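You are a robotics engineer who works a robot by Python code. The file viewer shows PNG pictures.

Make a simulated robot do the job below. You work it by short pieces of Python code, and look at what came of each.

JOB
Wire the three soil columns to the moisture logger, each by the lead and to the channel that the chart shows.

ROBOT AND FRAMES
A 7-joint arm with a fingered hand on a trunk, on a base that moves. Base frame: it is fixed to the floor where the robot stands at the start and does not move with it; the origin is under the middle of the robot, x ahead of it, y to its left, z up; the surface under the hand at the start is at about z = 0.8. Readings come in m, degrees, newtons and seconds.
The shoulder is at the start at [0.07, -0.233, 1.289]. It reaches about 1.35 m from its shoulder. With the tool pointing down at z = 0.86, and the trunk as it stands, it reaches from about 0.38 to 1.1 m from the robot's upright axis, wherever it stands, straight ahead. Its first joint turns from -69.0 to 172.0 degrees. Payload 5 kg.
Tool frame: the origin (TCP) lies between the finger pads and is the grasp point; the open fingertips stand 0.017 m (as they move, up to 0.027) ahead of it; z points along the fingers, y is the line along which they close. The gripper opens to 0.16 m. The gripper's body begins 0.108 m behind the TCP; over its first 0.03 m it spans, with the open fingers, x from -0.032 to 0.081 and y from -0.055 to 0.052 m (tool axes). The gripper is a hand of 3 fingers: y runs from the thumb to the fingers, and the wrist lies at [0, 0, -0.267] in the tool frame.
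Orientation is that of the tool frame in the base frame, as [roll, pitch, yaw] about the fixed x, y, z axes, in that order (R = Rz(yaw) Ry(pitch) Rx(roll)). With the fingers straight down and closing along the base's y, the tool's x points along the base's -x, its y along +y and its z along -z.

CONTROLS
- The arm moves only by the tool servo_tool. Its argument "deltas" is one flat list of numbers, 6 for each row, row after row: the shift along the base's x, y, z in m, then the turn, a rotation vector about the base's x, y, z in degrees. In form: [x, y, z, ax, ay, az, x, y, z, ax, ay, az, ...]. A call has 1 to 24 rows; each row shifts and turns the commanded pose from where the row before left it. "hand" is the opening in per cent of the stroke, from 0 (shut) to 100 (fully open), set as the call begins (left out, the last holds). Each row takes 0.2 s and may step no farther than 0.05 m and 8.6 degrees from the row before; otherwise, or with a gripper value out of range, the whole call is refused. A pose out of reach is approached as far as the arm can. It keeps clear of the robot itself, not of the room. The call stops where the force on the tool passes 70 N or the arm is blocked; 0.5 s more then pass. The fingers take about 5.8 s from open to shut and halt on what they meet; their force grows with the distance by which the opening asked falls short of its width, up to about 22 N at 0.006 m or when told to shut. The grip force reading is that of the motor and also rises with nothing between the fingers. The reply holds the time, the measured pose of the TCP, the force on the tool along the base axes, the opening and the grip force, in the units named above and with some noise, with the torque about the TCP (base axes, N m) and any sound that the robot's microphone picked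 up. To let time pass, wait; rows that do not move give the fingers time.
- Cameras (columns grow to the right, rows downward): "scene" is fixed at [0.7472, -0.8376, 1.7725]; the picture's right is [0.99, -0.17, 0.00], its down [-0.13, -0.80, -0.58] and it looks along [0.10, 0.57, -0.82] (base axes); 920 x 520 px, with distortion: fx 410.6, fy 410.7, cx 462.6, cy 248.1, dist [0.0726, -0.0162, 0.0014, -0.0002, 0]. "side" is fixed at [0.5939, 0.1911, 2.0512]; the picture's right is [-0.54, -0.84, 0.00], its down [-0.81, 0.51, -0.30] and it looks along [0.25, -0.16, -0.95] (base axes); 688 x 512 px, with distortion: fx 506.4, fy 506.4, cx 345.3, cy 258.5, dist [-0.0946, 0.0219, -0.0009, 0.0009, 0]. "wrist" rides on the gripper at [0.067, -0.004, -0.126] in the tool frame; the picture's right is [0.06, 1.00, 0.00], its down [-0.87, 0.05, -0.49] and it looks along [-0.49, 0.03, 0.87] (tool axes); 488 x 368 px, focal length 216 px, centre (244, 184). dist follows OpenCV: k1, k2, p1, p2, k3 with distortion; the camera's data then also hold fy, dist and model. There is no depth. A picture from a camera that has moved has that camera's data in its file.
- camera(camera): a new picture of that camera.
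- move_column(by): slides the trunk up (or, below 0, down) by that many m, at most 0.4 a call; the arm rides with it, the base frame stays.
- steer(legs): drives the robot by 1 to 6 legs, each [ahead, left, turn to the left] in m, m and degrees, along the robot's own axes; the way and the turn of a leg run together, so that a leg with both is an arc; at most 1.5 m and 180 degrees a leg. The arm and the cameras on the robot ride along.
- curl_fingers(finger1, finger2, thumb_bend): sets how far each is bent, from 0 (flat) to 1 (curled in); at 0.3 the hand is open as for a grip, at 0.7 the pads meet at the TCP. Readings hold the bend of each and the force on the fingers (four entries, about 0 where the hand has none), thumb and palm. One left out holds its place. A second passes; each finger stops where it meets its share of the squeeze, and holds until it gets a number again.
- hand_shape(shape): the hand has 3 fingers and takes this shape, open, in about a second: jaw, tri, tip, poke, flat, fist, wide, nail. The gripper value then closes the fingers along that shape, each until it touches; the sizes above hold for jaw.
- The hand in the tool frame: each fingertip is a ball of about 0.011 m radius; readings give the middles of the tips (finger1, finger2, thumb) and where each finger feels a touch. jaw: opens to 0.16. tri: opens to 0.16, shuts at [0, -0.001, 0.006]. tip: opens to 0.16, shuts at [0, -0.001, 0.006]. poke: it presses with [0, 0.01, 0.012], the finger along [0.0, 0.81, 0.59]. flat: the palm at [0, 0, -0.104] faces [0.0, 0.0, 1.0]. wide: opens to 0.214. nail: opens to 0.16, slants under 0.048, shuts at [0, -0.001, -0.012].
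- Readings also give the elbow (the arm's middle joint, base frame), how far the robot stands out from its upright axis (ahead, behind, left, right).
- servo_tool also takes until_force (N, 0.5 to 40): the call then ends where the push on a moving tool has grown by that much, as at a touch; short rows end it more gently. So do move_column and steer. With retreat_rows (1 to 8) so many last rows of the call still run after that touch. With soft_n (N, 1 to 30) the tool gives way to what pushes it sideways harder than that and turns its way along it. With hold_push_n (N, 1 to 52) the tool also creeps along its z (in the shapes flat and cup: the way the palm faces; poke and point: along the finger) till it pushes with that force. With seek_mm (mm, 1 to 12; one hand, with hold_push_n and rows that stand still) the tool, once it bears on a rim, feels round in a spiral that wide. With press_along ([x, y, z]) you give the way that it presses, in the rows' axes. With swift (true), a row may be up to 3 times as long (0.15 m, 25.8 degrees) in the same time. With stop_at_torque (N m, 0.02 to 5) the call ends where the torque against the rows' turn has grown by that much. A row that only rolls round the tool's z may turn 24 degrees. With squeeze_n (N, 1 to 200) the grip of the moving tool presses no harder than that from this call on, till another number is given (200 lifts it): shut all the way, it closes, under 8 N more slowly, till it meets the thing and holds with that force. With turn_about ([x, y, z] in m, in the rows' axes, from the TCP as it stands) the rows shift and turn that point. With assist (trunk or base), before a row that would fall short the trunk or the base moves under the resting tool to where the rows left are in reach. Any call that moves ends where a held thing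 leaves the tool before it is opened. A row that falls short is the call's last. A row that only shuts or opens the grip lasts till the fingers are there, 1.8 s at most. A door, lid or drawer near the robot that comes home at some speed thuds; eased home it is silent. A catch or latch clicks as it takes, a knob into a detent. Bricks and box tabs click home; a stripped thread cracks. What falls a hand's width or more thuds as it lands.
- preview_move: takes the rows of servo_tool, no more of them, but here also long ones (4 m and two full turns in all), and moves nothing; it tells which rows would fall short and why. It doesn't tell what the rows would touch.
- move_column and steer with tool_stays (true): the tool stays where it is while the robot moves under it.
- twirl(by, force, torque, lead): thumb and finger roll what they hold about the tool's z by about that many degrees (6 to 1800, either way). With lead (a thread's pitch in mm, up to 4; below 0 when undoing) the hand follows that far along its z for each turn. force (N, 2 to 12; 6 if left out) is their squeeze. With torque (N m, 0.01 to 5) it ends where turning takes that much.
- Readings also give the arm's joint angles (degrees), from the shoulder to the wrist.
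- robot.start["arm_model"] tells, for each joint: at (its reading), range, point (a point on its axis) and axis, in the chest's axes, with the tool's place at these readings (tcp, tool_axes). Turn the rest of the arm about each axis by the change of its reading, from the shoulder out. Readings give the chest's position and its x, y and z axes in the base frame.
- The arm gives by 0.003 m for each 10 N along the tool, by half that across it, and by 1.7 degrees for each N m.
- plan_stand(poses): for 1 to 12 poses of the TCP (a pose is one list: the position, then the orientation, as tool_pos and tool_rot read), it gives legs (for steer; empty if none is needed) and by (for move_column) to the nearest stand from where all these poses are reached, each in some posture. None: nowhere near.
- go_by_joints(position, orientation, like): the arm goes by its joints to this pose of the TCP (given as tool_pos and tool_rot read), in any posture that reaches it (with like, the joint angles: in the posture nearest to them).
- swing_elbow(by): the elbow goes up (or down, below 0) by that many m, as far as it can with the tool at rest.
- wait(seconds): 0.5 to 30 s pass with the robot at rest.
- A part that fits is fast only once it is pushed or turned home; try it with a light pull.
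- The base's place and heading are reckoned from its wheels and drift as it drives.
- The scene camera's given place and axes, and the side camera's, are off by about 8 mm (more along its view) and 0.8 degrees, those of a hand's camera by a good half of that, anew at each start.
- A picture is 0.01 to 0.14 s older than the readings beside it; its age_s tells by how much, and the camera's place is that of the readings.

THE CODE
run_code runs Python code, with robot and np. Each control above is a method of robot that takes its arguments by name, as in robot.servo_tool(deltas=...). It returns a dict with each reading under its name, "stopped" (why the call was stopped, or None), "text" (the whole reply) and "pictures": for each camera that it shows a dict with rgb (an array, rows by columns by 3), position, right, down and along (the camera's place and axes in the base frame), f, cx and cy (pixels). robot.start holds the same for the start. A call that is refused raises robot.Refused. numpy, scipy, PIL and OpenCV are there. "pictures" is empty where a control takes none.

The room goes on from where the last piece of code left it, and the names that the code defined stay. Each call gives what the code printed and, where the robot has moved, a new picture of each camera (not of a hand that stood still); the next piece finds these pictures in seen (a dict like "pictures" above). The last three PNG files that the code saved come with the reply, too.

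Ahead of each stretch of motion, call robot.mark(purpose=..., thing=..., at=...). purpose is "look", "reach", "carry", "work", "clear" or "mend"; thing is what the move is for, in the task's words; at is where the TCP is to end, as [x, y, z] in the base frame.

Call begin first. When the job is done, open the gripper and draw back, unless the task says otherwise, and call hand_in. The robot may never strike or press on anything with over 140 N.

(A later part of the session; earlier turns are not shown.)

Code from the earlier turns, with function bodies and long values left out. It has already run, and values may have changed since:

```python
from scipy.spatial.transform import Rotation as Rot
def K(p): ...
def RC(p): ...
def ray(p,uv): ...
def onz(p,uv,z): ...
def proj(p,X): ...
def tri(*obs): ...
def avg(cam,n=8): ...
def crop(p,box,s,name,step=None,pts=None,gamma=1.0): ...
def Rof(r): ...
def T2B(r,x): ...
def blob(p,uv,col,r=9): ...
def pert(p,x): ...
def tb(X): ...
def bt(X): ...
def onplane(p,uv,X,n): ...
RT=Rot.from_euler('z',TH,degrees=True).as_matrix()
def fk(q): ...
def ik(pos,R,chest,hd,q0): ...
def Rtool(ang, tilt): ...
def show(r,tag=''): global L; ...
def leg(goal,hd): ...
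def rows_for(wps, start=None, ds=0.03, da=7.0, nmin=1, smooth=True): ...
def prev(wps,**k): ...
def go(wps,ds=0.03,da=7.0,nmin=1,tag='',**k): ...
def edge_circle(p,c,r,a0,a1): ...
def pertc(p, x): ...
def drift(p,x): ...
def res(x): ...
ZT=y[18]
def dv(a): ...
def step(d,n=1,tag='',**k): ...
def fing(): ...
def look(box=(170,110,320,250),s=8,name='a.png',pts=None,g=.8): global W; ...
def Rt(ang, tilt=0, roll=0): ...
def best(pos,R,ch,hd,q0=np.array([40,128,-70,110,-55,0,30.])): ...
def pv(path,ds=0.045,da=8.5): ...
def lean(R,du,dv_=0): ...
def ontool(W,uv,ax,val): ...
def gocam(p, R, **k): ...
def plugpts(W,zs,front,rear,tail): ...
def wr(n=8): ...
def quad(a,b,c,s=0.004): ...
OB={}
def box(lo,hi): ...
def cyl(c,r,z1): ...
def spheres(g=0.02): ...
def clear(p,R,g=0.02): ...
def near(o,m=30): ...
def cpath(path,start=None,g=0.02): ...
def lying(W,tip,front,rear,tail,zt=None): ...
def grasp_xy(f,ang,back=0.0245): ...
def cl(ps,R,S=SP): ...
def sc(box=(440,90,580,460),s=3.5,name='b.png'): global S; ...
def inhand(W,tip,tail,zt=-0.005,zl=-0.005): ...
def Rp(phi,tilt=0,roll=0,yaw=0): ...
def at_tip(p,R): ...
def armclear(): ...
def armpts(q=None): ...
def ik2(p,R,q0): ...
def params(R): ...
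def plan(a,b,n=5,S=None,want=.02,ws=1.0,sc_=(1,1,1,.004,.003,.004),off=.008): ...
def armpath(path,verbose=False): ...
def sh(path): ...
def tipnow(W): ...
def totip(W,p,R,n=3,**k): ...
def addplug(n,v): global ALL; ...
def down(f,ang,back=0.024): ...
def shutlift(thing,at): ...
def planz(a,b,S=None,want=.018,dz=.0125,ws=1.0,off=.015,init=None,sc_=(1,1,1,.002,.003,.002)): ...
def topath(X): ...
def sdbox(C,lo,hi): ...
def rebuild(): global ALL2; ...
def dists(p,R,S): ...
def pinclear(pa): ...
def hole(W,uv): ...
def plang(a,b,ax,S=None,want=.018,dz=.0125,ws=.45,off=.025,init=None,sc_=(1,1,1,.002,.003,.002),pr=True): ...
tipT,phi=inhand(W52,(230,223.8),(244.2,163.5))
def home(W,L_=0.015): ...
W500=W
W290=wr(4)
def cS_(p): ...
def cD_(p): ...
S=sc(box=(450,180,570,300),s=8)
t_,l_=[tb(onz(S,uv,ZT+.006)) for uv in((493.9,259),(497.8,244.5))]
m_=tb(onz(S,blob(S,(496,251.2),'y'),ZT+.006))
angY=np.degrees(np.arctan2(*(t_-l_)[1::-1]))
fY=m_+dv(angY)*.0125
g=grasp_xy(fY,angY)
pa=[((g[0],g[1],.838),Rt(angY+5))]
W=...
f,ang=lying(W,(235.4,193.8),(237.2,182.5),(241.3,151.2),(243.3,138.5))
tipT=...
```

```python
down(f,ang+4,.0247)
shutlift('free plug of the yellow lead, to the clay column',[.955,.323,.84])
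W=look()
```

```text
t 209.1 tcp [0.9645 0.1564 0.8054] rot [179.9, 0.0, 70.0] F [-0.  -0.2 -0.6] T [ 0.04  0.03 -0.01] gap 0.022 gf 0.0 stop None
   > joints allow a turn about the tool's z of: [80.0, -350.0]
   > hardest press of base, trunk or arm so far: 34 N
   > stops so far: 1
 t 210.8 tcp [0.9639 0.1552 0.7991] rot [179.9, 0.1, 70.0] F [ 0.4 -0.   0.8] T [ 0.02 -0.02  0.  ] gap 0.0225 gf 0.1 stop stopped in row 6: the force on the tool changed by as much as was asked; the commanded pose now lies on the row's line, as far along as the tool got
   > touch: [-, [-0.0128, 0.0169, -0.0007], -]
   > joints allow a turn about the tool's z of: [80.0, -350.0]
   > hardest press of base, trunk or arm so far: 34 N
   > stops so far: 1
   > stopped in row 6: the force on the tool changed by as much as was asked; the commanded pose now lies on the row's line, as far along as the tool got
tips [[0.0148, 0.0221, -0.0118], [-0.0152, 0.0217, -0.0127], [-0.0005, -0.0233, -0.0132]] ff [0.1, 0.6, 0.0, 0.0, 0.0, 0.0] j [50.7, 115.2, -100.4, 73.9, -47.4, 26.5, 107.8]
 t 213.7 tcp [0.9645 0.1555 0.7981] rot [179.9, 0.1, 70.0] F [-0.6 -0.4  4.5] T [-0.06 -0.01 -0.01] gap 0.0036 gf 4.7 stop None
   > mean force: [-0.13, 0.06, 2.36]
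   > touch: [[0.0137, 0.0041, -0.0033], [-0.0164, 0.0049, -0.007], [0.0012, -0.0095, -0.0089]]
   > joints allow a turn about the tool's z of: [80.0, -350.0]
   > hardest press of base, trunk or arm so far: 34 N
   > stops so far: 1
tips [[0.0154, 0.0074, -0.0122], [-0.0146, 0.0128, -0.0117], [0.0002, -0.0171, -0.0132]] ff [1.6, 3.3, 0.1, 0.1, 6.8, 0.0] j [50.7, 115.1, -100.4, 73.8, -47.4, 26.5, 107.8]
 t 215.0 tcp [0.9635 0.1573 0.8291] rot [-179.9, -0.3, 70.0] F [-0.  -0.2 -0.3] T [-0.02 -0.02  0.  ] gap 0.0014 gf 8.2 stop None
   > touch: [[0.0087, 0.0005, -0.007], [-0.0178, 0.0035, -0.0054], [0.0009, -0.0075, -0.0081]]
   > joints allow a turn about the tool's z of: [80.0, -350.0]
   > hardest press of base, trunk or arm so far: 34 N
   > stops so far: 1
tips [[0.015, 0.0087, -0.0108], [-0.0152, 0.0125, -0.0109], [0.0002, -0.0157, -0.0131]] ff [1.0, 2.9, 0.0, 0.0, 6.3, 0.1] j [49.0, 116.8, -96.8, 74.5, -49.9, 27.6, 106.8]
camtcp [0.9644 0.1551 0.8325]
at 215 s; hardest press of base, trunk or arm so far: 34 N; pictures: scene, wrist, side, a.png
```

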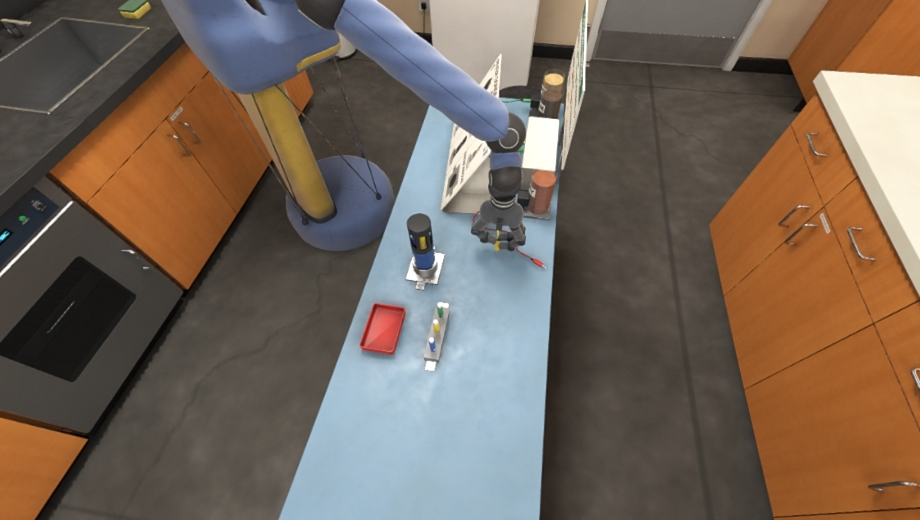

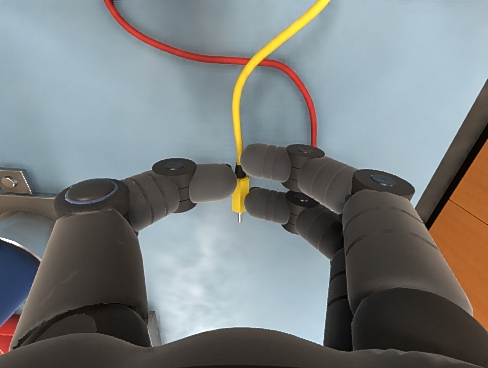

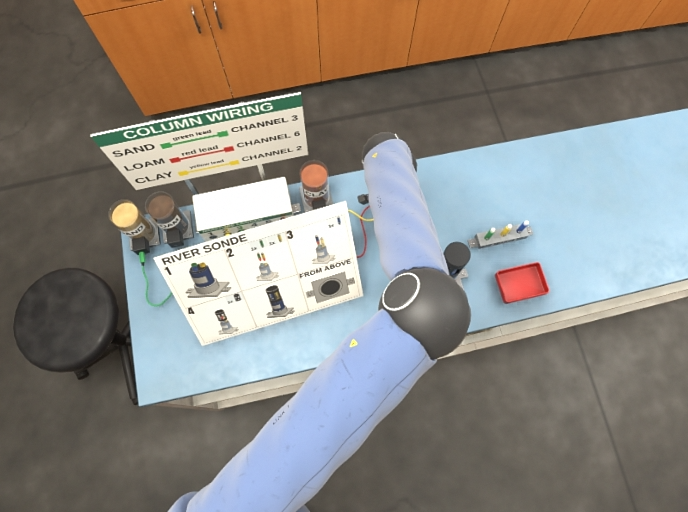

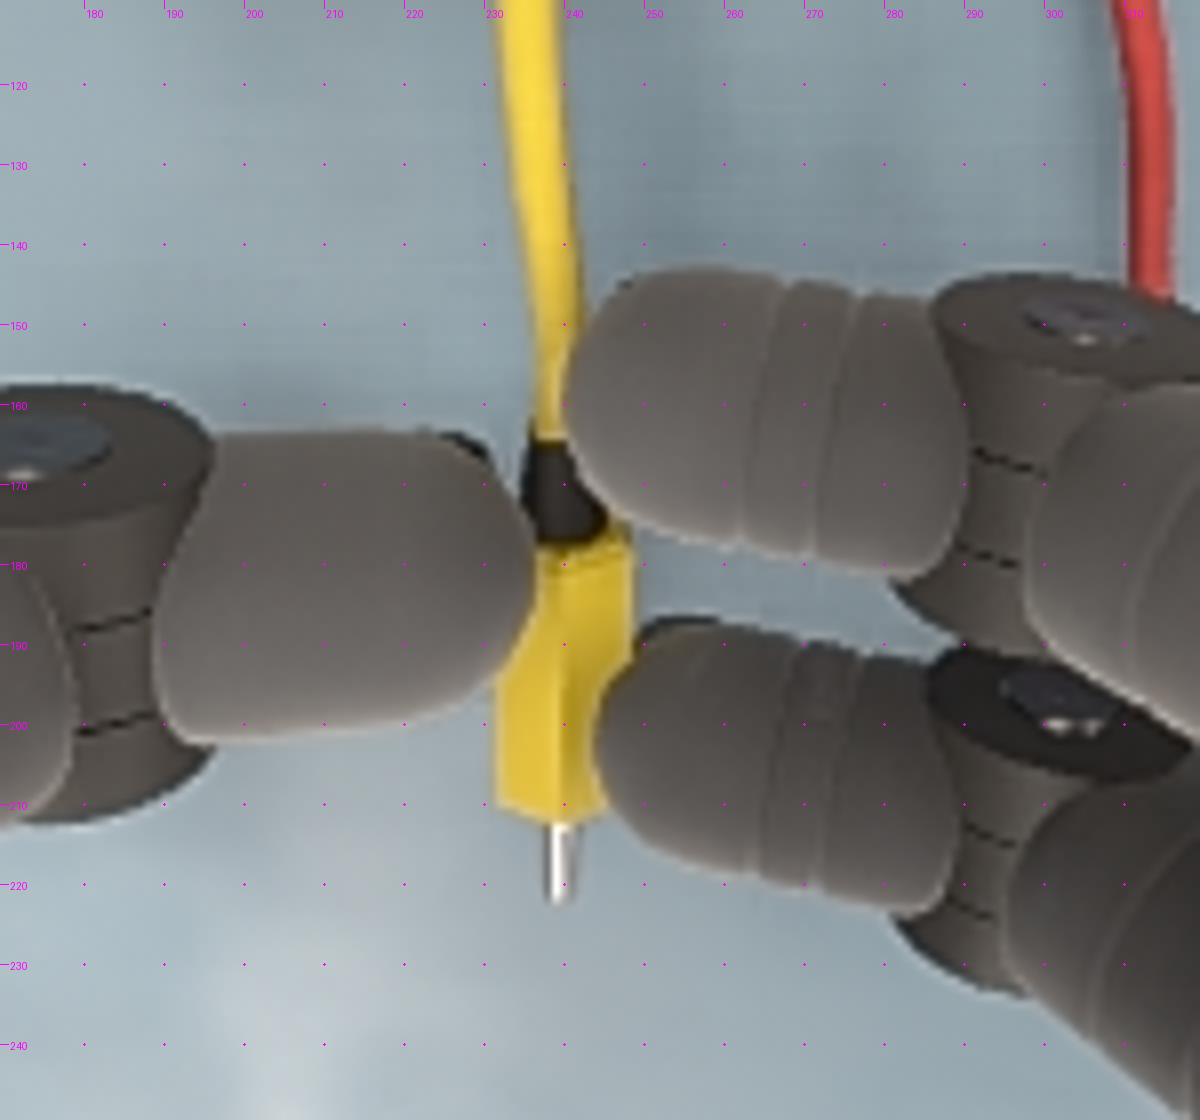

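```python
tipT,phi=inhand(W,(239.2,222.5),(238.3,163))
print('front',ontool(W,(239.3,212.3),2,-.011),'rear',ontool(W,(239.3,181),2,-.011))
SP=np.r_[spheres(0.002),[[*tipT,.002,0]],[[0,0,-.36,.047,3]]]
S=sc(box=(470,215,530,265),s=16)
print(proj(S,[W['tcp']+W['R']@tipT]))
pa=[((.955,.175,.862),Rt(-62,0,-7)),((.945,.215,.874),Rt(-30,0,-20)),((.946,.265,.864),Rp(phi,4,-33,-5)),at_tip((.991,.309,.847),Rp(phi,4,-36))]
cpath(pa,g=.002); armpath(sh(pa),True); pinclear(pa); pv(sh(pa+[at_tip((1.014,.3235,.8435),Rp(phi,0,-36))]))
for ut,tl in((.992,4),(.997,2),(1.014,.5)):
    p_,R_=at_tip((ut,.3235,.8435),Rp(phi,tl,-36)); print(near(clear(p_,R_,.002)))
```

```text
Traceback (most recent call last):
  File "code93", line 1, in <module>
    tipT,phi=inhand(W,(239.2,222.5),(238.3,163))
             ~~~~~~^^^^^^^^^^^^^^^^^^^^^^^^^^^^^
  File "code41", line 3, in inhand
    a=ontool(W,tip,2,zt); b=ontool(W,tail,2,zl); phi=np.degrees(np.arctan2(-(a-b)[1],-(a-b)[0])); print('tip',a,'tail',b,'phi',phi,'len',np.linalg.norm(a-b)); return a,phi
  File "code21", line 3, in ontool
    o,v=ray(W,uv); o=tl(W,o); v=v@W['R']; return o+v*(val-o[ax])/v[ax]
                     ~~^^^^^
TypeError: 'float' object is not callable
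at 215 s; hardest press of base, trunk or arm so far: 34 N; pictures: none, as the robot has not moved
```

```python
def tl(W,X): return (np.array(X)-W['tcp'])@W['R']
import types,dis
def gl(c):
    s={i.argval for i in dis.get_instructions(c) if i.opname=='LOAD_GLOBAL'}
    for k in c.co_consts:
        if isinstance(k,types.CodeType): s|=gl(k)
    return s
use={}
for k_,v_ in list(globals().items()):
    if isinstance(v_,types.FunctionType) and v_.__code__.co_filename.startswith('code'):
        for n_ in gl(v_.__code__):
            if n_ in globals() and len(n_)<=3: use.setdefault(n_,[]).append(k_)
print({k:(type(globals()[k]).__name__,v[:3]) for k,v in use.items()})
tipT,phi=inhand(W,(239.2,222.5),(238.3,163))
print('front',ontool(W,(239.3,212.3),2,-.011),'rear',ontool(W,(239.3,181),2,-.011))
SP=np.r_[spheres(0.002),[[*tipT,.002,0]],[[0,0,-.36,.047,3]]]
S=sc(box=(470,215,530,265),s=16)
print(proj(S,[W['tcp']+W['R']@tipT]))
pa=[((.955,.175,.862),Rt(-62,0,-7)),((.945,.215,.874),Rt(-30,0,-20)),((.946,.265,.864),Rp(phi,4,-33,-5)),at_tip((.991,.309,.847),Rp(phi,4,-36))]
cpath(pa,g=.002); armpath(sh(pa),True); pinclear(pa); pv(sh(pa+[at_tip((1.014,.3235,.8435),Rp(phi,0,-36))]))
for ut_,tl_ in((.992,4),(.997,2),(1.014,.5)):
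    p_,R_=at_tip((ut_,.3235,.8435),Rp(phi,tl_,-36)); print(near(clear(p_,R_,.002)))
```

```text
{'np': ('module', ['crop', 'K', 'RC']), 'K': ('function', ['ray', 'proj']), 'cv2': ('module', ['ray', 'proj', 'blob']), 'RC': ('function', ['ray', 'proj', 'pert']), 'ray': ('function', ['onz', 'tri', 'onplane']), 'Rot': ('type', ['Rof', 'pert', 'fk']), 'Rof': ('function', ['T2B', 'show', 'rows_for']), 'L3': ('dict', ['res']), 'W3': ('dict', ['res']), 'S0': ('dict', ['res']), 'D0': ('dict', ['res']), 'W0': ('dict', ['res']), 'obs': ('dict', ['res']), 'W2': ('dict', ['res']), 'T2B': ('function', ['res']), 'RT': ('ndarray', ['tb', 'bt', 'show']), 'AM': ('dict', ['fk']), 'rng': ('ndarray', ['ik', 'best', 'ik2']), 'fk': ('function', ['ik', 'best', 'armclear']), 'TH': ('float', ['Rtool']), 'Z': ('ndarray', ['Rtool', 'Rp']), 'tb': ('function', ['best', 'show', 'look']), 'L': ('dict', ['leg', 'rows_for', 'fing']), 'bt': ('function', ['rows_for', 'step', 'Rt']), 'RCT': ('ndarray', ['wr']), 'cW': ('ndarray', ['wr']), 'W': ('dict', ['look', 'gocam', 'down']), 'wr': ('function', ['look']), 'dv': ('function', ['Rt', 'grasp_xy']), 'U': ('ndarray', ['lean', 'Rp', 'hole']), 'V': ('ndarray', ['lean', 'Rp']), 'tl': ('function', ['ontool', 'plugpts']), 'go': ('function', ['gocam']), 'onz': ('function', ['plugpts', 'lying']), 'ZT': ('float64', ['clear', 'lying', 'cl']), 'TR': ('dict', ['clear', 'plan', 'armclear']), 'PN': ('list', ['clear']), 'ALL': ('cKDTree', ['cl']), 'cS_': ('function', ['sc']), 'S': ('dict', ['sc']), 'avg': ('function', ['sc']), 'Rt': ('function', ['Rp', 'down']), 'Rp': ('function', ['plan', 'params', 'planz']), 'SP': ('ndarray', ['plan', 'planz', 'pinclear']), 'ik2': ('function', ['armpath']), 'OFF': ('ndarray', ['sh']), 'OB': ('dict', ['addplug', 'rebuild']), 'dis': ('module',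 ['gl']), 'gl': ('function', ['gl'])}
tip [-0.0382 -0.0004 -0.005 ] tail [ 0.01   -0.0039 -0.005 ] phi -4.107822683878434 len 0.048304497126750515
front [-0.0243 -0.001  -0.011 ] rear [ 0.0003 -0.0025 -0.011 ]
[[495.9495 252.441 ]]
   sign (21, 'cam', [0.953, 0.314, 0.847])
   g1 (19, 'finger', [0.953, 0.314, 0.847])
   clay (19, 'finger', [0.953, 0.314, 0.847])
   base (17, 'thumb', [0.953, 0.314, 0.847])
   table (21, 'thumb', [0.953, 0.314, 0.847])
forearm axis to (chart,sign): [(200, 141), (204, 142), (211, 145), (218, 149), (225, 153), (232, 158), (240, 163), (248, 168), (257, 172), (266, 175), (273, 179), (280, 182), (287, 185), (292, 188), (294, 187), (290, 183), (285, 177), (279, 171), (273, 164), (264, 155), (251, 140), (238, 125), (232, 117)] end q [  46.  115. -103.   76.  -19.   62.   43.]
pin 0.007087056720024401
every row is in reach
{'sign': (12, 'cam'), 'g1': (9, 'finger'), 'clay': (18, 'finger'), 'base': (13, 'thumb'), 'table': (18, 'thumb')}
{'sign': (13, 'cam'), 'g1': (12, 'finger'), 'clay': (14, 'finger'), 'base': (12, 'thumb'), 'table': (16, 'thumb')}
{'sign': (22, 'cam'), 'g1': (26, 'finger'), 'clay': (-3, 'finger'), 'base': (12, 'thumb'), 'table': (15, 'thumb')}
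at 215 s; hardest press of base, trunk or arm so far: 34 N; pictures: scene, wrist, side, b.png
```

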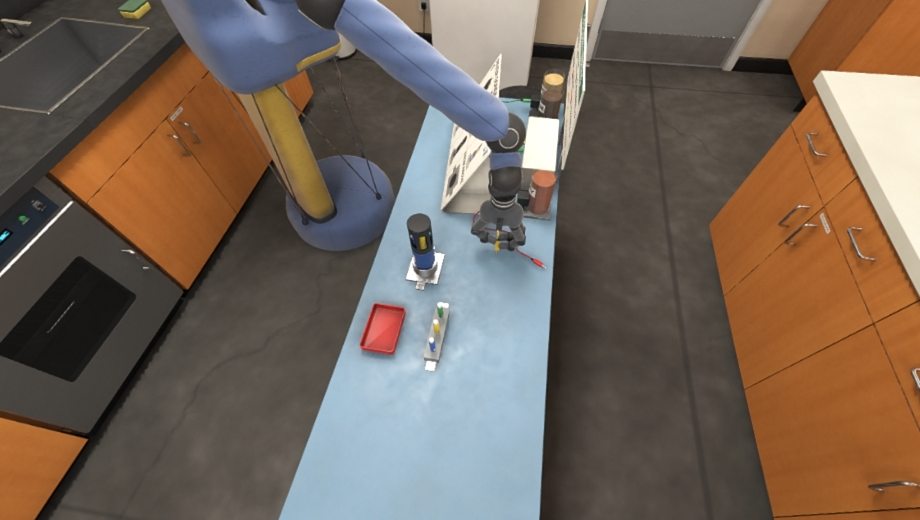

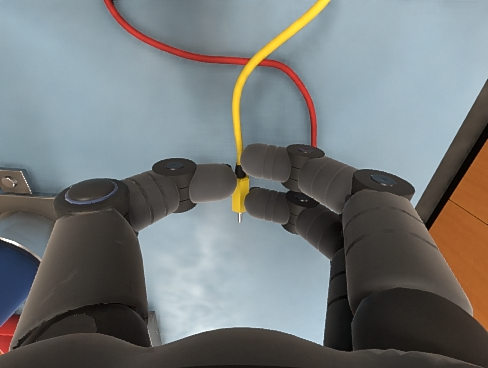

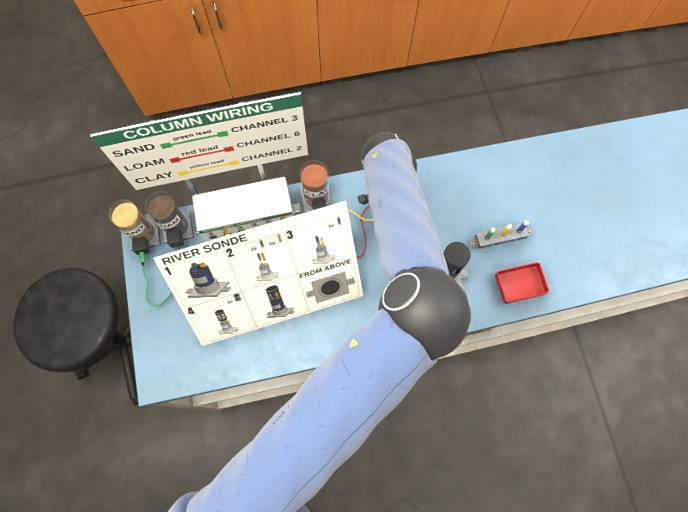

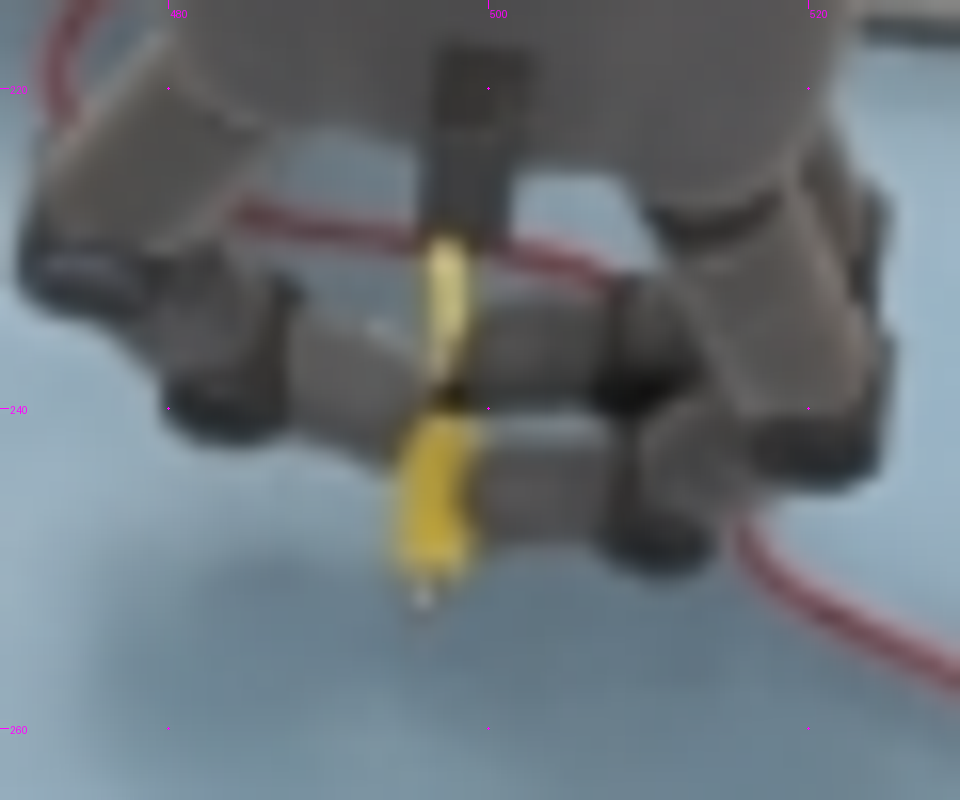

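```python
tipT,phi=inhand(W,(239.2,222.5),(238.3,163),zt=-.003,zl=-.006)
SP=np.r_[spheres(0.002),[[*tipT,.002,0]],[[0,0,-.36,.047,3]]]
pa=[((.955,.175,.862),Rt(-62,0,-7)),((.945,.215,.874),Rt(-30,0,-20)),((.946,.265,.864),Rp(phi,3,-33,-5)),at_tip((.992,.310,.846),Rp(phi,2,-36))]
cpath(pa,g=.002)
go(sh(pa),ds=.015,da=6); fing()
W=look()
S=sc(box=(450,160,550,250),s=10)
```

```text
tip [-0.0399 -0.0004 -0.003 ] tail [ 0.0104 -0.0039 -0.006 ] phi -3.9973714714943513 len 0.05049347118889439
   sign (20, 'cam', [0.952, 0.314, 0.847])
   g1 (18, 'finger', [0.952, 0.314, 0.847])
   clay (21, 'finger', [0.952, 0.314, 0.847])
   base (16, 'thumb', [0.952, 0.314, 0.847])
   table (21, 'thumb', [0.952, 0.314, 0.847])
 t 219.7 tcp [0.953  0.3141 0.8448] rot [144.2, -4.3, 156.4] F [0.1 0.1 0.5] T [-0.   -0.04 -0.02] gap 0.0003 gf 7.8 stop None
   > touch: [[0.0099, 0.0003, -0.0062], [-0.018, 0.0035, -0.004], [0.0008, -0.0073, -0.0076]]
   > joints allow a turn about the tool's z of: [170.0, -270.0]
   > hardest press of base, trunk or arm so far: 34 N
   > stops so far: 1
tips [[0.0146, 0.0074, -0.0092], [-0.0152, 0.0125, -0.0109], [0.0002, -0.0157, -0.0131]] ff [1.5, 3.7, 0.0, 0.1, 7.8, 0.0] j [47.5, 117.2, -103.9, 77.6, -17.8, 60.1, 42.0]
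camtcp [0.9547 0.3109 0.8454]
at 221 s; hardest press of base, trunk or arm so far: 34 N; pictures: scene, wrist, side, a.png, b.png
```

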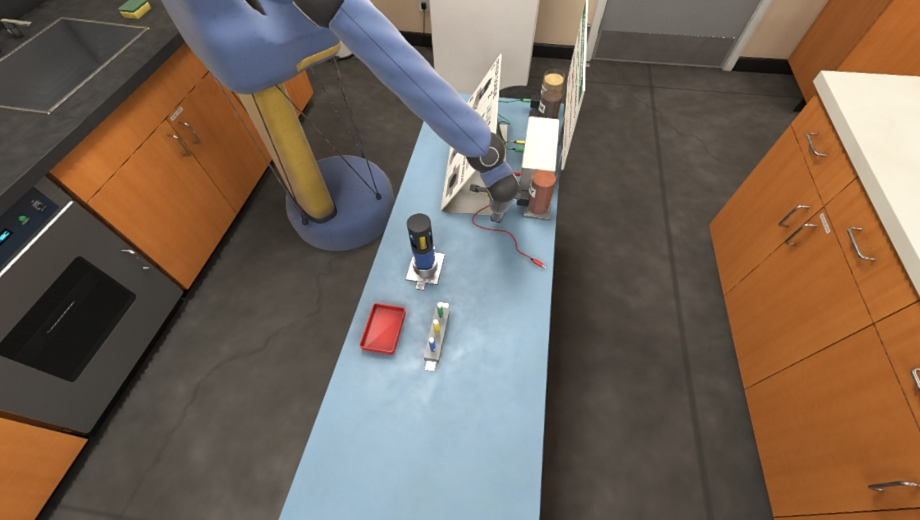

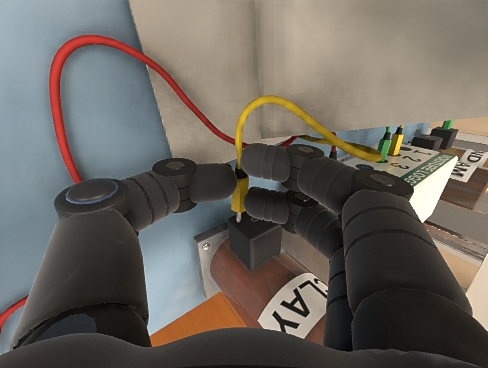

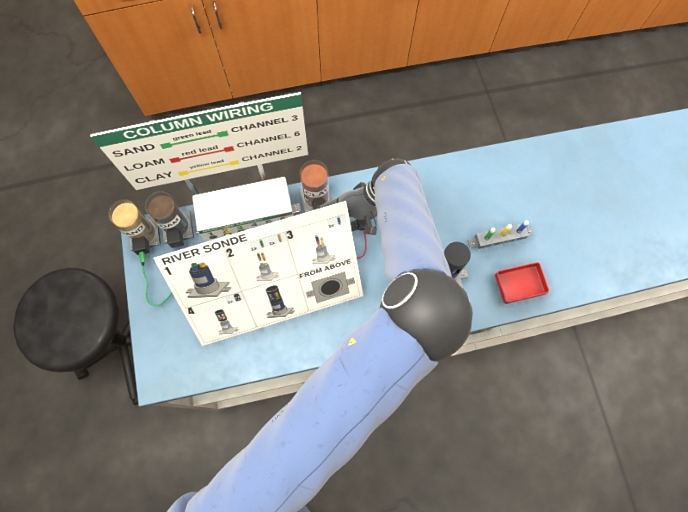

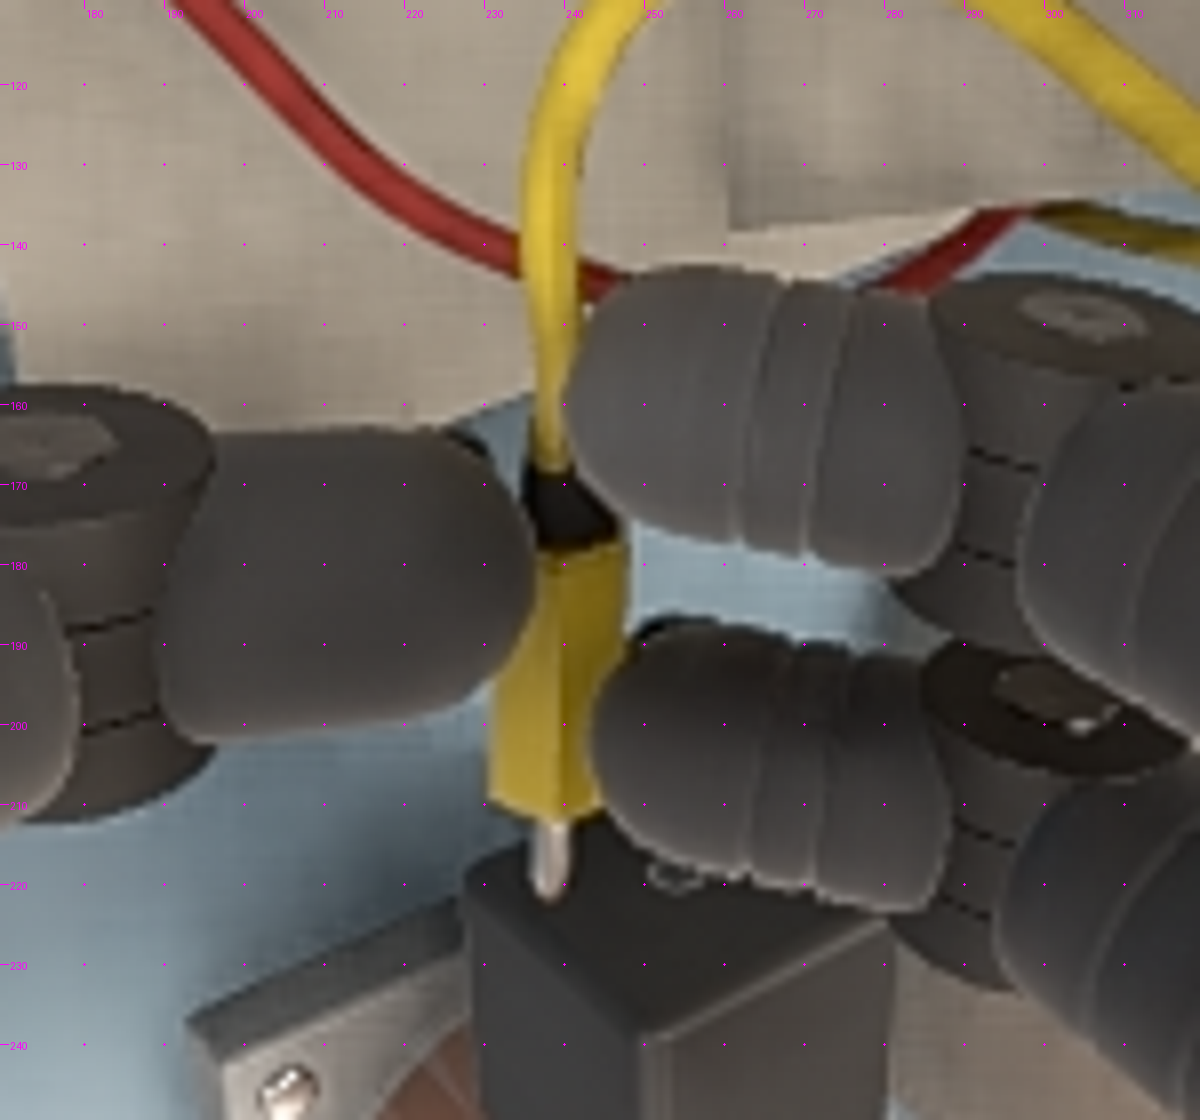

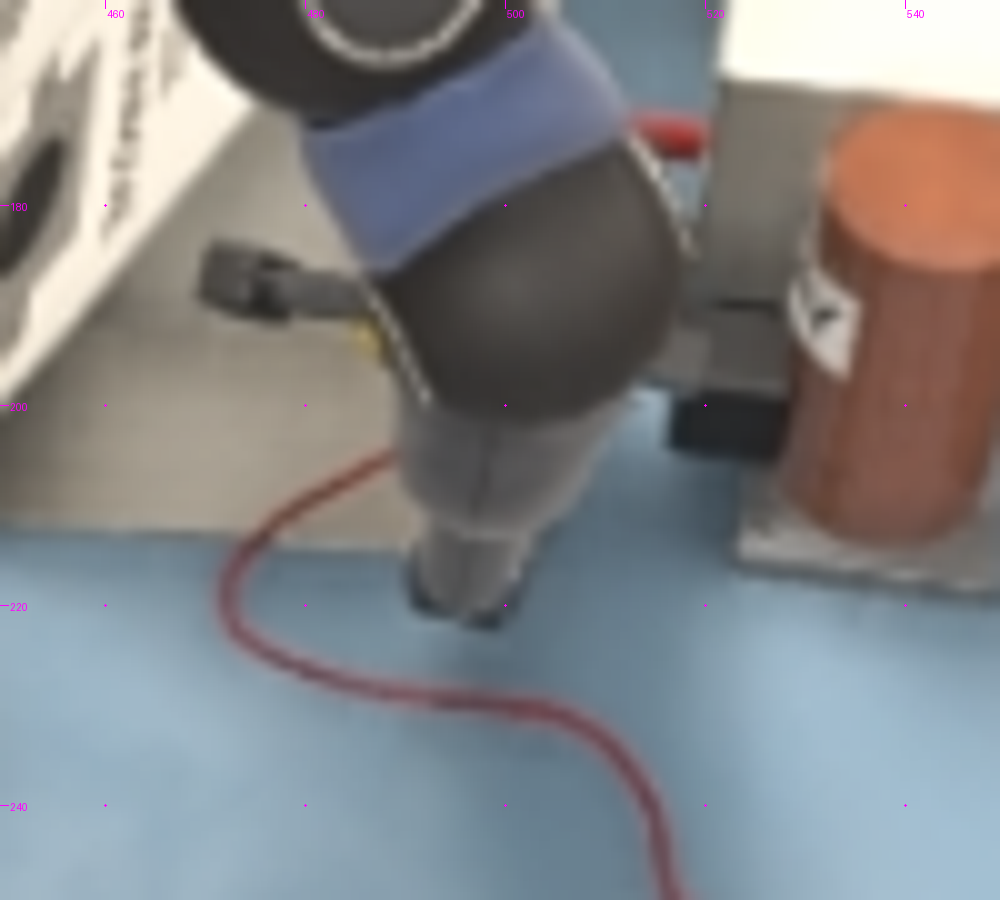

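```python
crop(W,(220,195,290,245),16,'b.png',5,gamma=.55)
crop(W,(230,80,430,200),6,'c.png',10,gamma=.7)
tipT,phi=inhand(W,(238.0,222.2),(238.3,164),zt=-.003,zl=-.006)
s=hole(W,(253.8,219.1)); print('hole',s,'tip',tipnow(W),params(W['R']))
for uv in[(250,239.5),(281,224),(227,220.5)]: print(hole(W,uv))
print(tb(tri((W,(253.8,219.1)),(W290,(270,117)),(W500,(103.5,115.6)))[0]))
```

```text
tip [-0.0396 -0.0013 -0.003 ] tail [ 0.0097 -0.0038 -0.006 ] phi -2.9576560033807273 len 0.04952857150797343
hole [0.9993 0.3219 0.843 ] tip [0.9941 0.3058 0.8441] [ -4.0888   1.9388 -36.1374]
[0.9993 0.3051 0.86  ]
[0.9993 0.3349 0.8608]
[0.9993 0.3037 0.8313]
[0.9995 0.3227 0.8425]
at 221 s; hardest press of base, trunk or arm so far: 34 N; pictures: b.png, c.png
```

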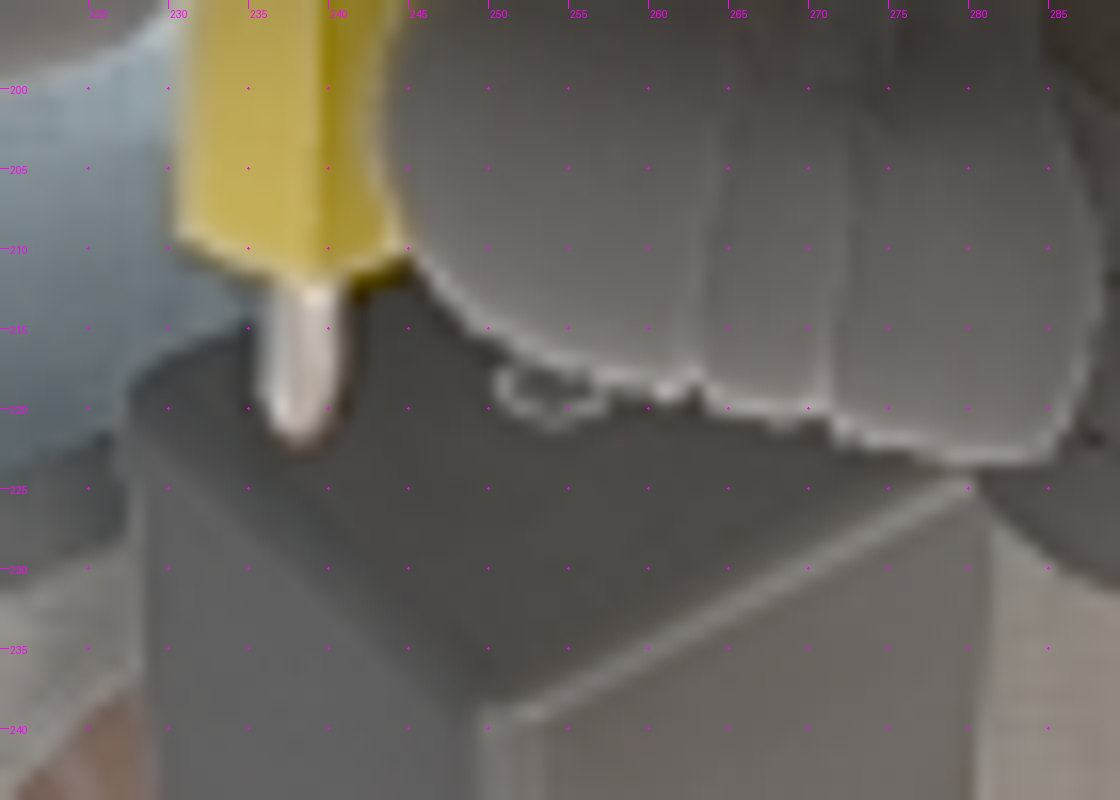

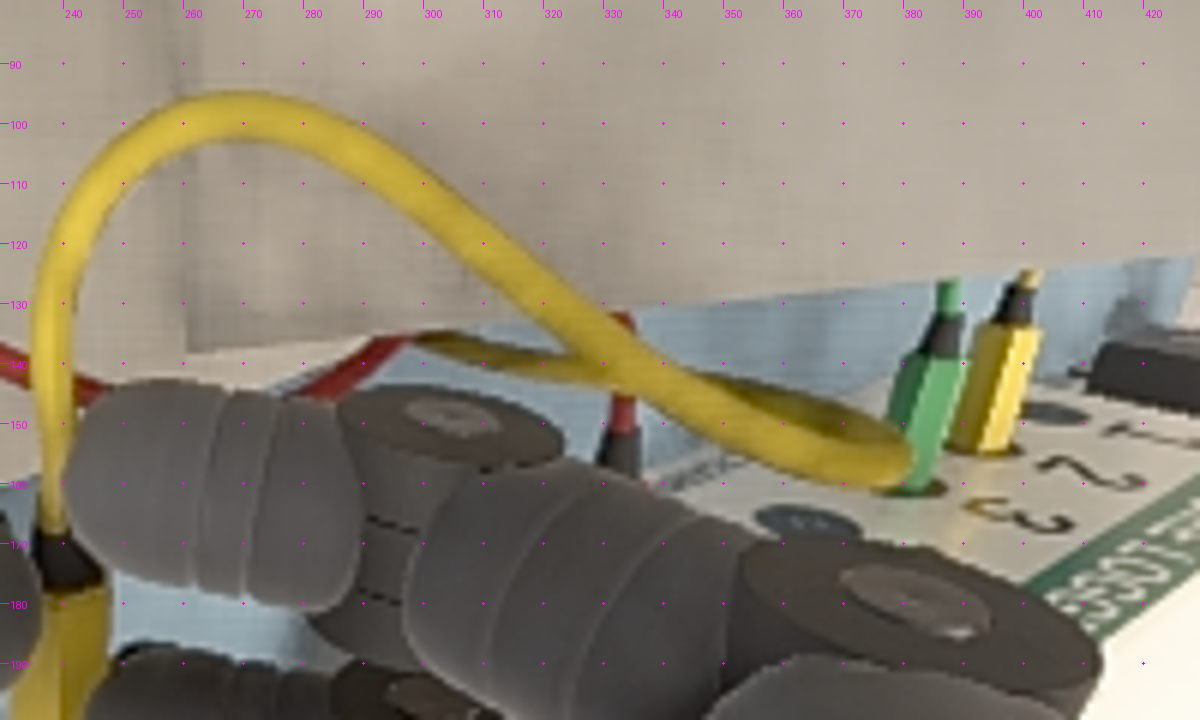

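```python
def Rq(phi,pitch,roll,tilt=0,yaw=0):
    # pitch: how far the pin dips in the fingers
    return Rp(phi,tilt,roll,yaw)@Rot.from_rotvec([0,np.radians(-pitch),0]).as_matrix()
ax_=np.array([-np.cos(np.radians(phi)),-np.sin(np.radians(phi)),np.sin(np.radians(2.5))])
print('axis',RT.T@Rq(phi,2.5,-36)@ax_)
s=hole(W,(253.8,218.8)); print(s)
RC_=Rq(phi+.5,1.5,-36)
print(near(clear(*at_tip(s-[.003,0,0],RC_),.002)))
if abs((RT.T@Rq(phi,2.5,-36)@ax_)[2])<.01:
    totip(W,s-[.003,0,0],RC_,4,until_force=4); fing()
    W=look(box=(205,185,275,245),s=14,g=.55); print(tipnow(W),proj(W,[bt(s)]))
```

```text
axis [ 1.001 -0.    -0.   ]
[0.9993 0.3222 0.8427]
{'sign': (12, 'cam'), 'g1': (9, 'finger'), 'clay': (17, 'finger'), 'base': (10, 'thumb'), 'table': (15, 'thumb')}
 t 225.1 tcp [0.9546 0.3301 0.8401] rot [144.3, 0.2, 156.9] F [ 0.5 -0.  -0.2] T [-0.01 -0.   -0.03] gap 0.0003 gf 8.3 stop None
   > touch: [[0.0103, 0.0002, -0.0077], [-0.0184, 0.0041, -0.0033], [0.0007, -0.0064, -0.0081]]
   > joints allow a turn about the tool's z of: [170.0, -270.0]
   > hardest press of base, trunk or arm so far: 34 N
   > stops so far: 1
tips [[0.0146, 0.0074, -0.0092], [-0.0152, 0.0125, -0.0109], [0.0002, -0.0157, -0.0131]] ff [1.4, 3.8, 0.1, 0.0, 7.5, 0.0] j [49.6, 118.7, -104.4, 81.3, -15.9, 54.9, 41.1]
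camtcp [0.9567 0.3261 0.8417]
[0.9962 0.3214 0.8434] [[238.266  224.3347]]
at 226 s; hardest press of base, trunk or arm so far: 34 N; pictures: scene, wrist, side, a.png
```

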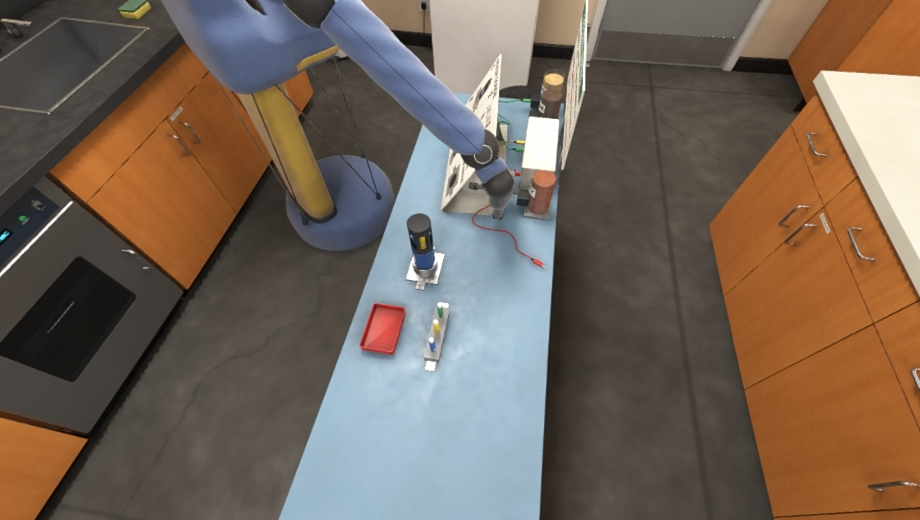

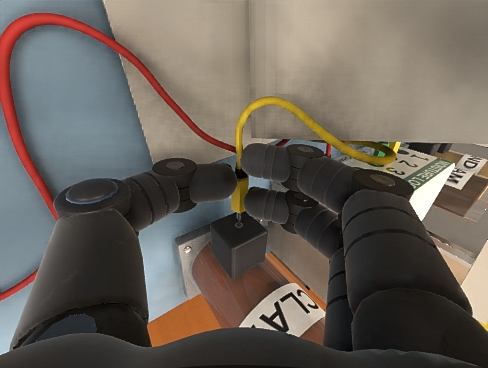

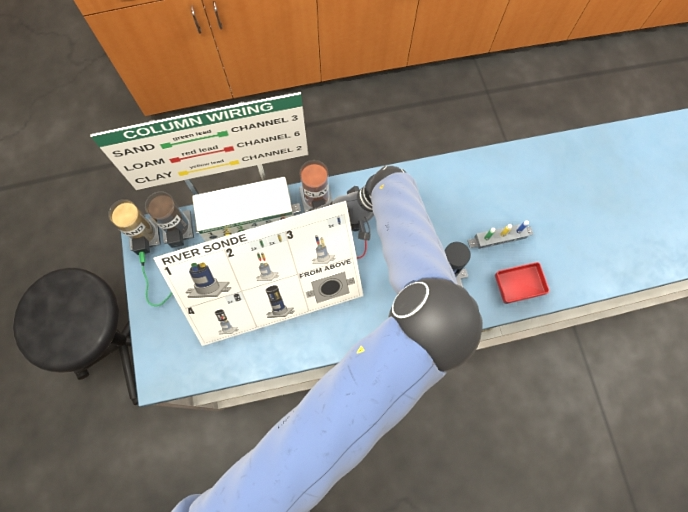

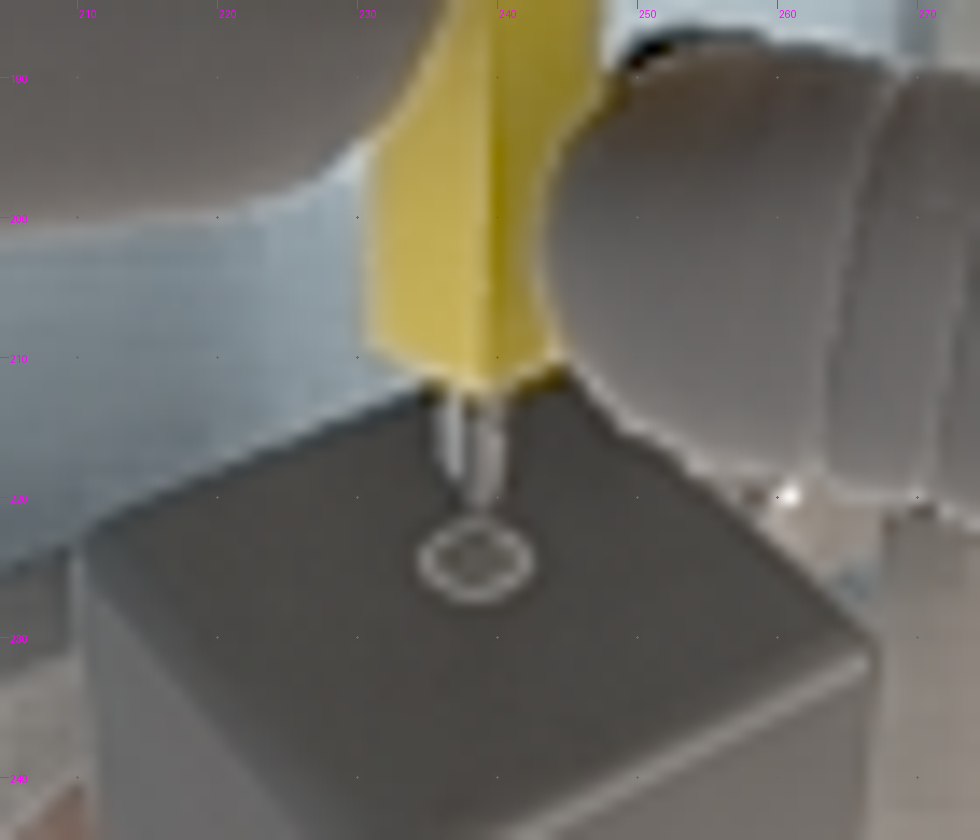

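```python
s=hole(W,(238.4,224.4)); print(s)
robot.mark(purpose='work',thing='yellow lead plug into the clay column socket',at=bt(at_tip(s+[.0145,0,0],RC_)[0]).tolist())
totip(W,s+[.0065,0,0],RC_,6,until_force=6); fing()
W=look(box=(205,155,285,245),s=12,g=.55); print(tipnow(W),proj(W,[bt(s)]))
```

```text
[0.9993 0.3222 0.8428]
 t 227.4 tcp [0.9619 0.3285 0.8408] rot [143.7, 0.0, 157.0] F [-3.6 -0.5  0.1] T [ 0.   -0.01 -0.01] gap 0.0002 gf 6.8 stop None
   > touch: [[0.0108, -0.0002, -0.0072], [-0.0182, 0.0046, -0.0045], [0.001, -0.0072, -0.0082]]
   > joints allow a turn about the tool's z of: [170.0, -270.0]
   > hardest press of base, trunk or arm so far: 34 N
   > stops so far: 1
tips [[0.0146, 0.0074, -0.0092], [-0.0152, 0.0125, -0.0109], [0.0002, -0.0157, -0.0131]] ff [1.4, 5.0, 0.1, 0.0, 7.8, 0.1] j [49.9, 117.8, -104.4, 79.7, -15.9, 56.1, 41.4]
camtcp [0.9637 0.3267 0.842 ]
[1.0032 0.3219 0.8436] [[237.8341 217.5282]]
at 227 s; hardest press of base, trunk or arm so far: 34 N; pictures: scene, wrist, side, a.png
```

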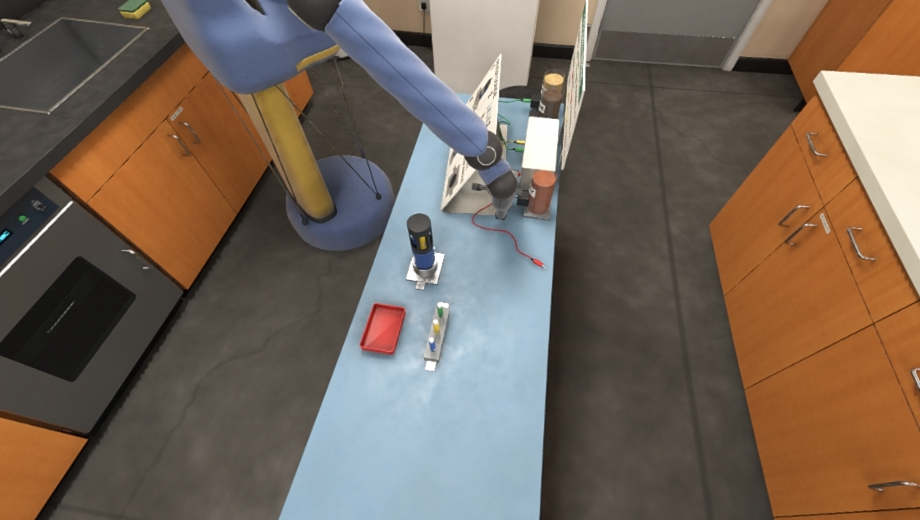

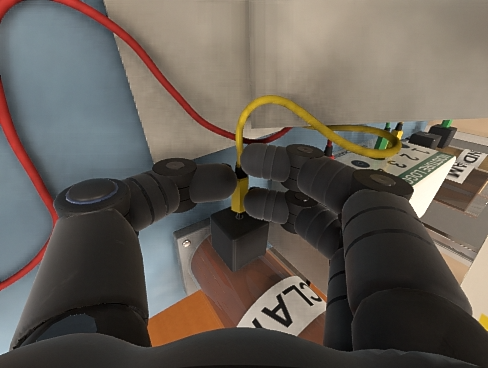

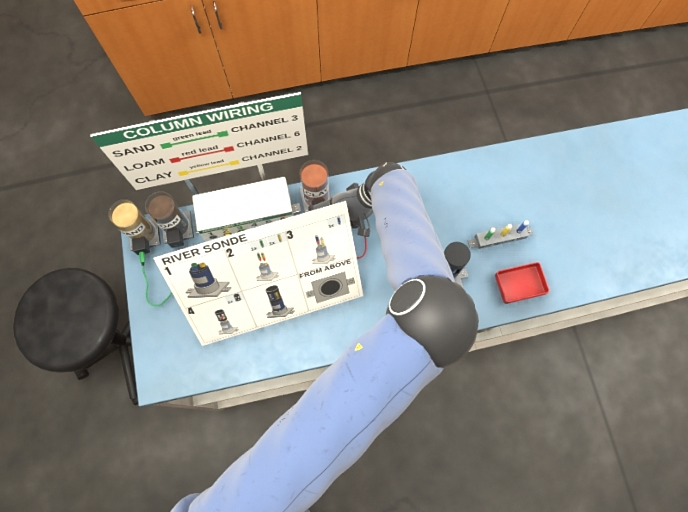

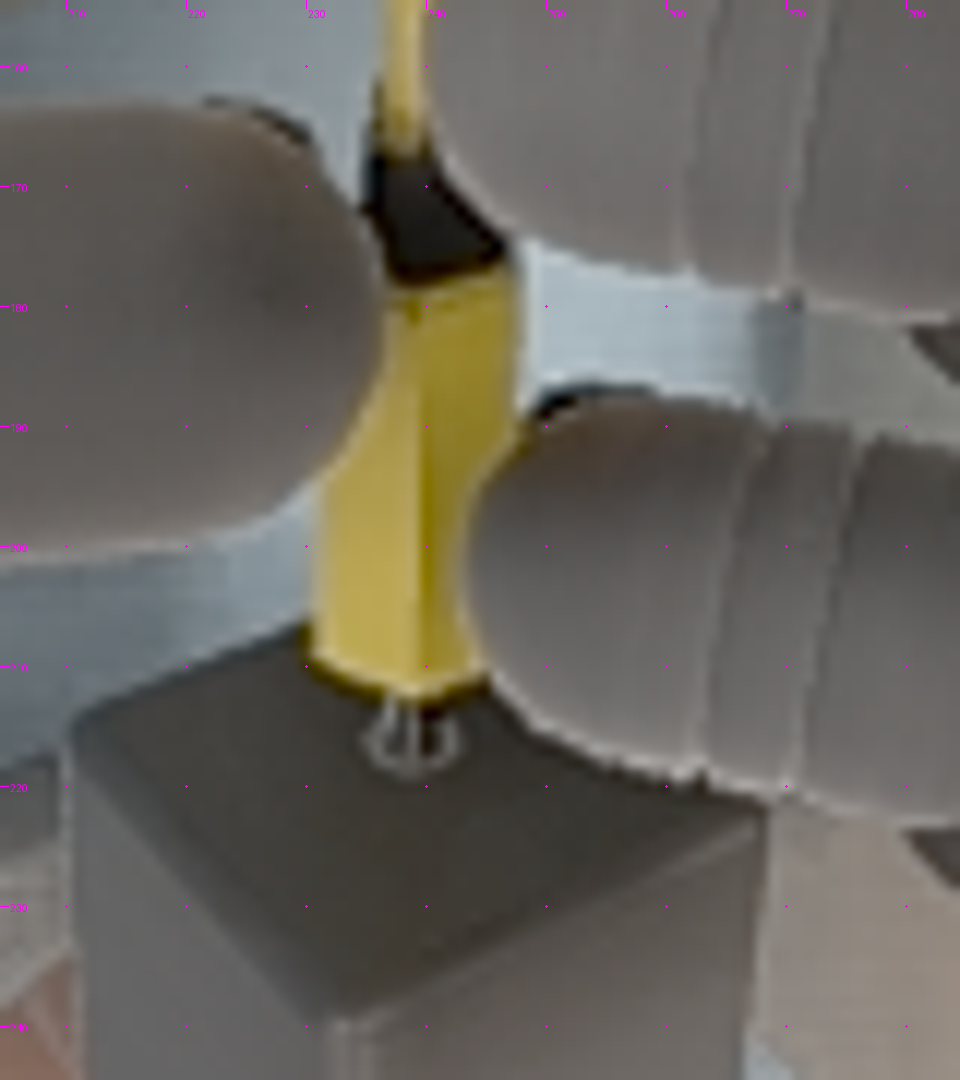

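```python
up=-W['R'][:,2]*0.0003
show(robot.servo_tool(deltas=list(up)+[0]*9,hand=0,squeeze_n=22)); fing()
W=look(box=(205,155,285,245),s=12,g=.55); print(tipnow(W),proj(W,[bt(s),bt(s-[.046,0,0])]))
```

```text
t 228.2 tcp [0.962  0.3286 0.8407] rot [143.7, 0.0, 157.0] F [-3.2  0.9  1. ] T [ 0.02 -0.03 -0.03] gap 0.0 gf 13.2 stop None
   > touch: [[0.0113, -0.0003, -0.0074], [-0.0179, 0.0043, -0.004], [0.0013, -0.0071, -0.0082]]
   > joints allow a turn about the tool's z of: [170.0, -270.0]
   > hardest press of base, trunk or arm so far: 34 N
   > stops so far: 1
tips [[0.0146, 0.0074, -0.0092], [-0.0152, 0.0125, -0.0109], [-0.0009, -0.0149, -0.0132]] ff [2.3, 5.7, 0.1, 0.0, 9.6, 0.0] j [49.9, 117.7, -104.4, 79.7, -15.9, 56.1, 41.3]
camtcp [0.9638 0.3268 0.8418]
[1.0032 0.3221 0.8434] [[237.7993 217.6486]
 [238.9167 161.8745]]
at 228 s; hardest press of base, trunk or arm so far: 34 N; pictures: scene, wrist, side, a.png
```

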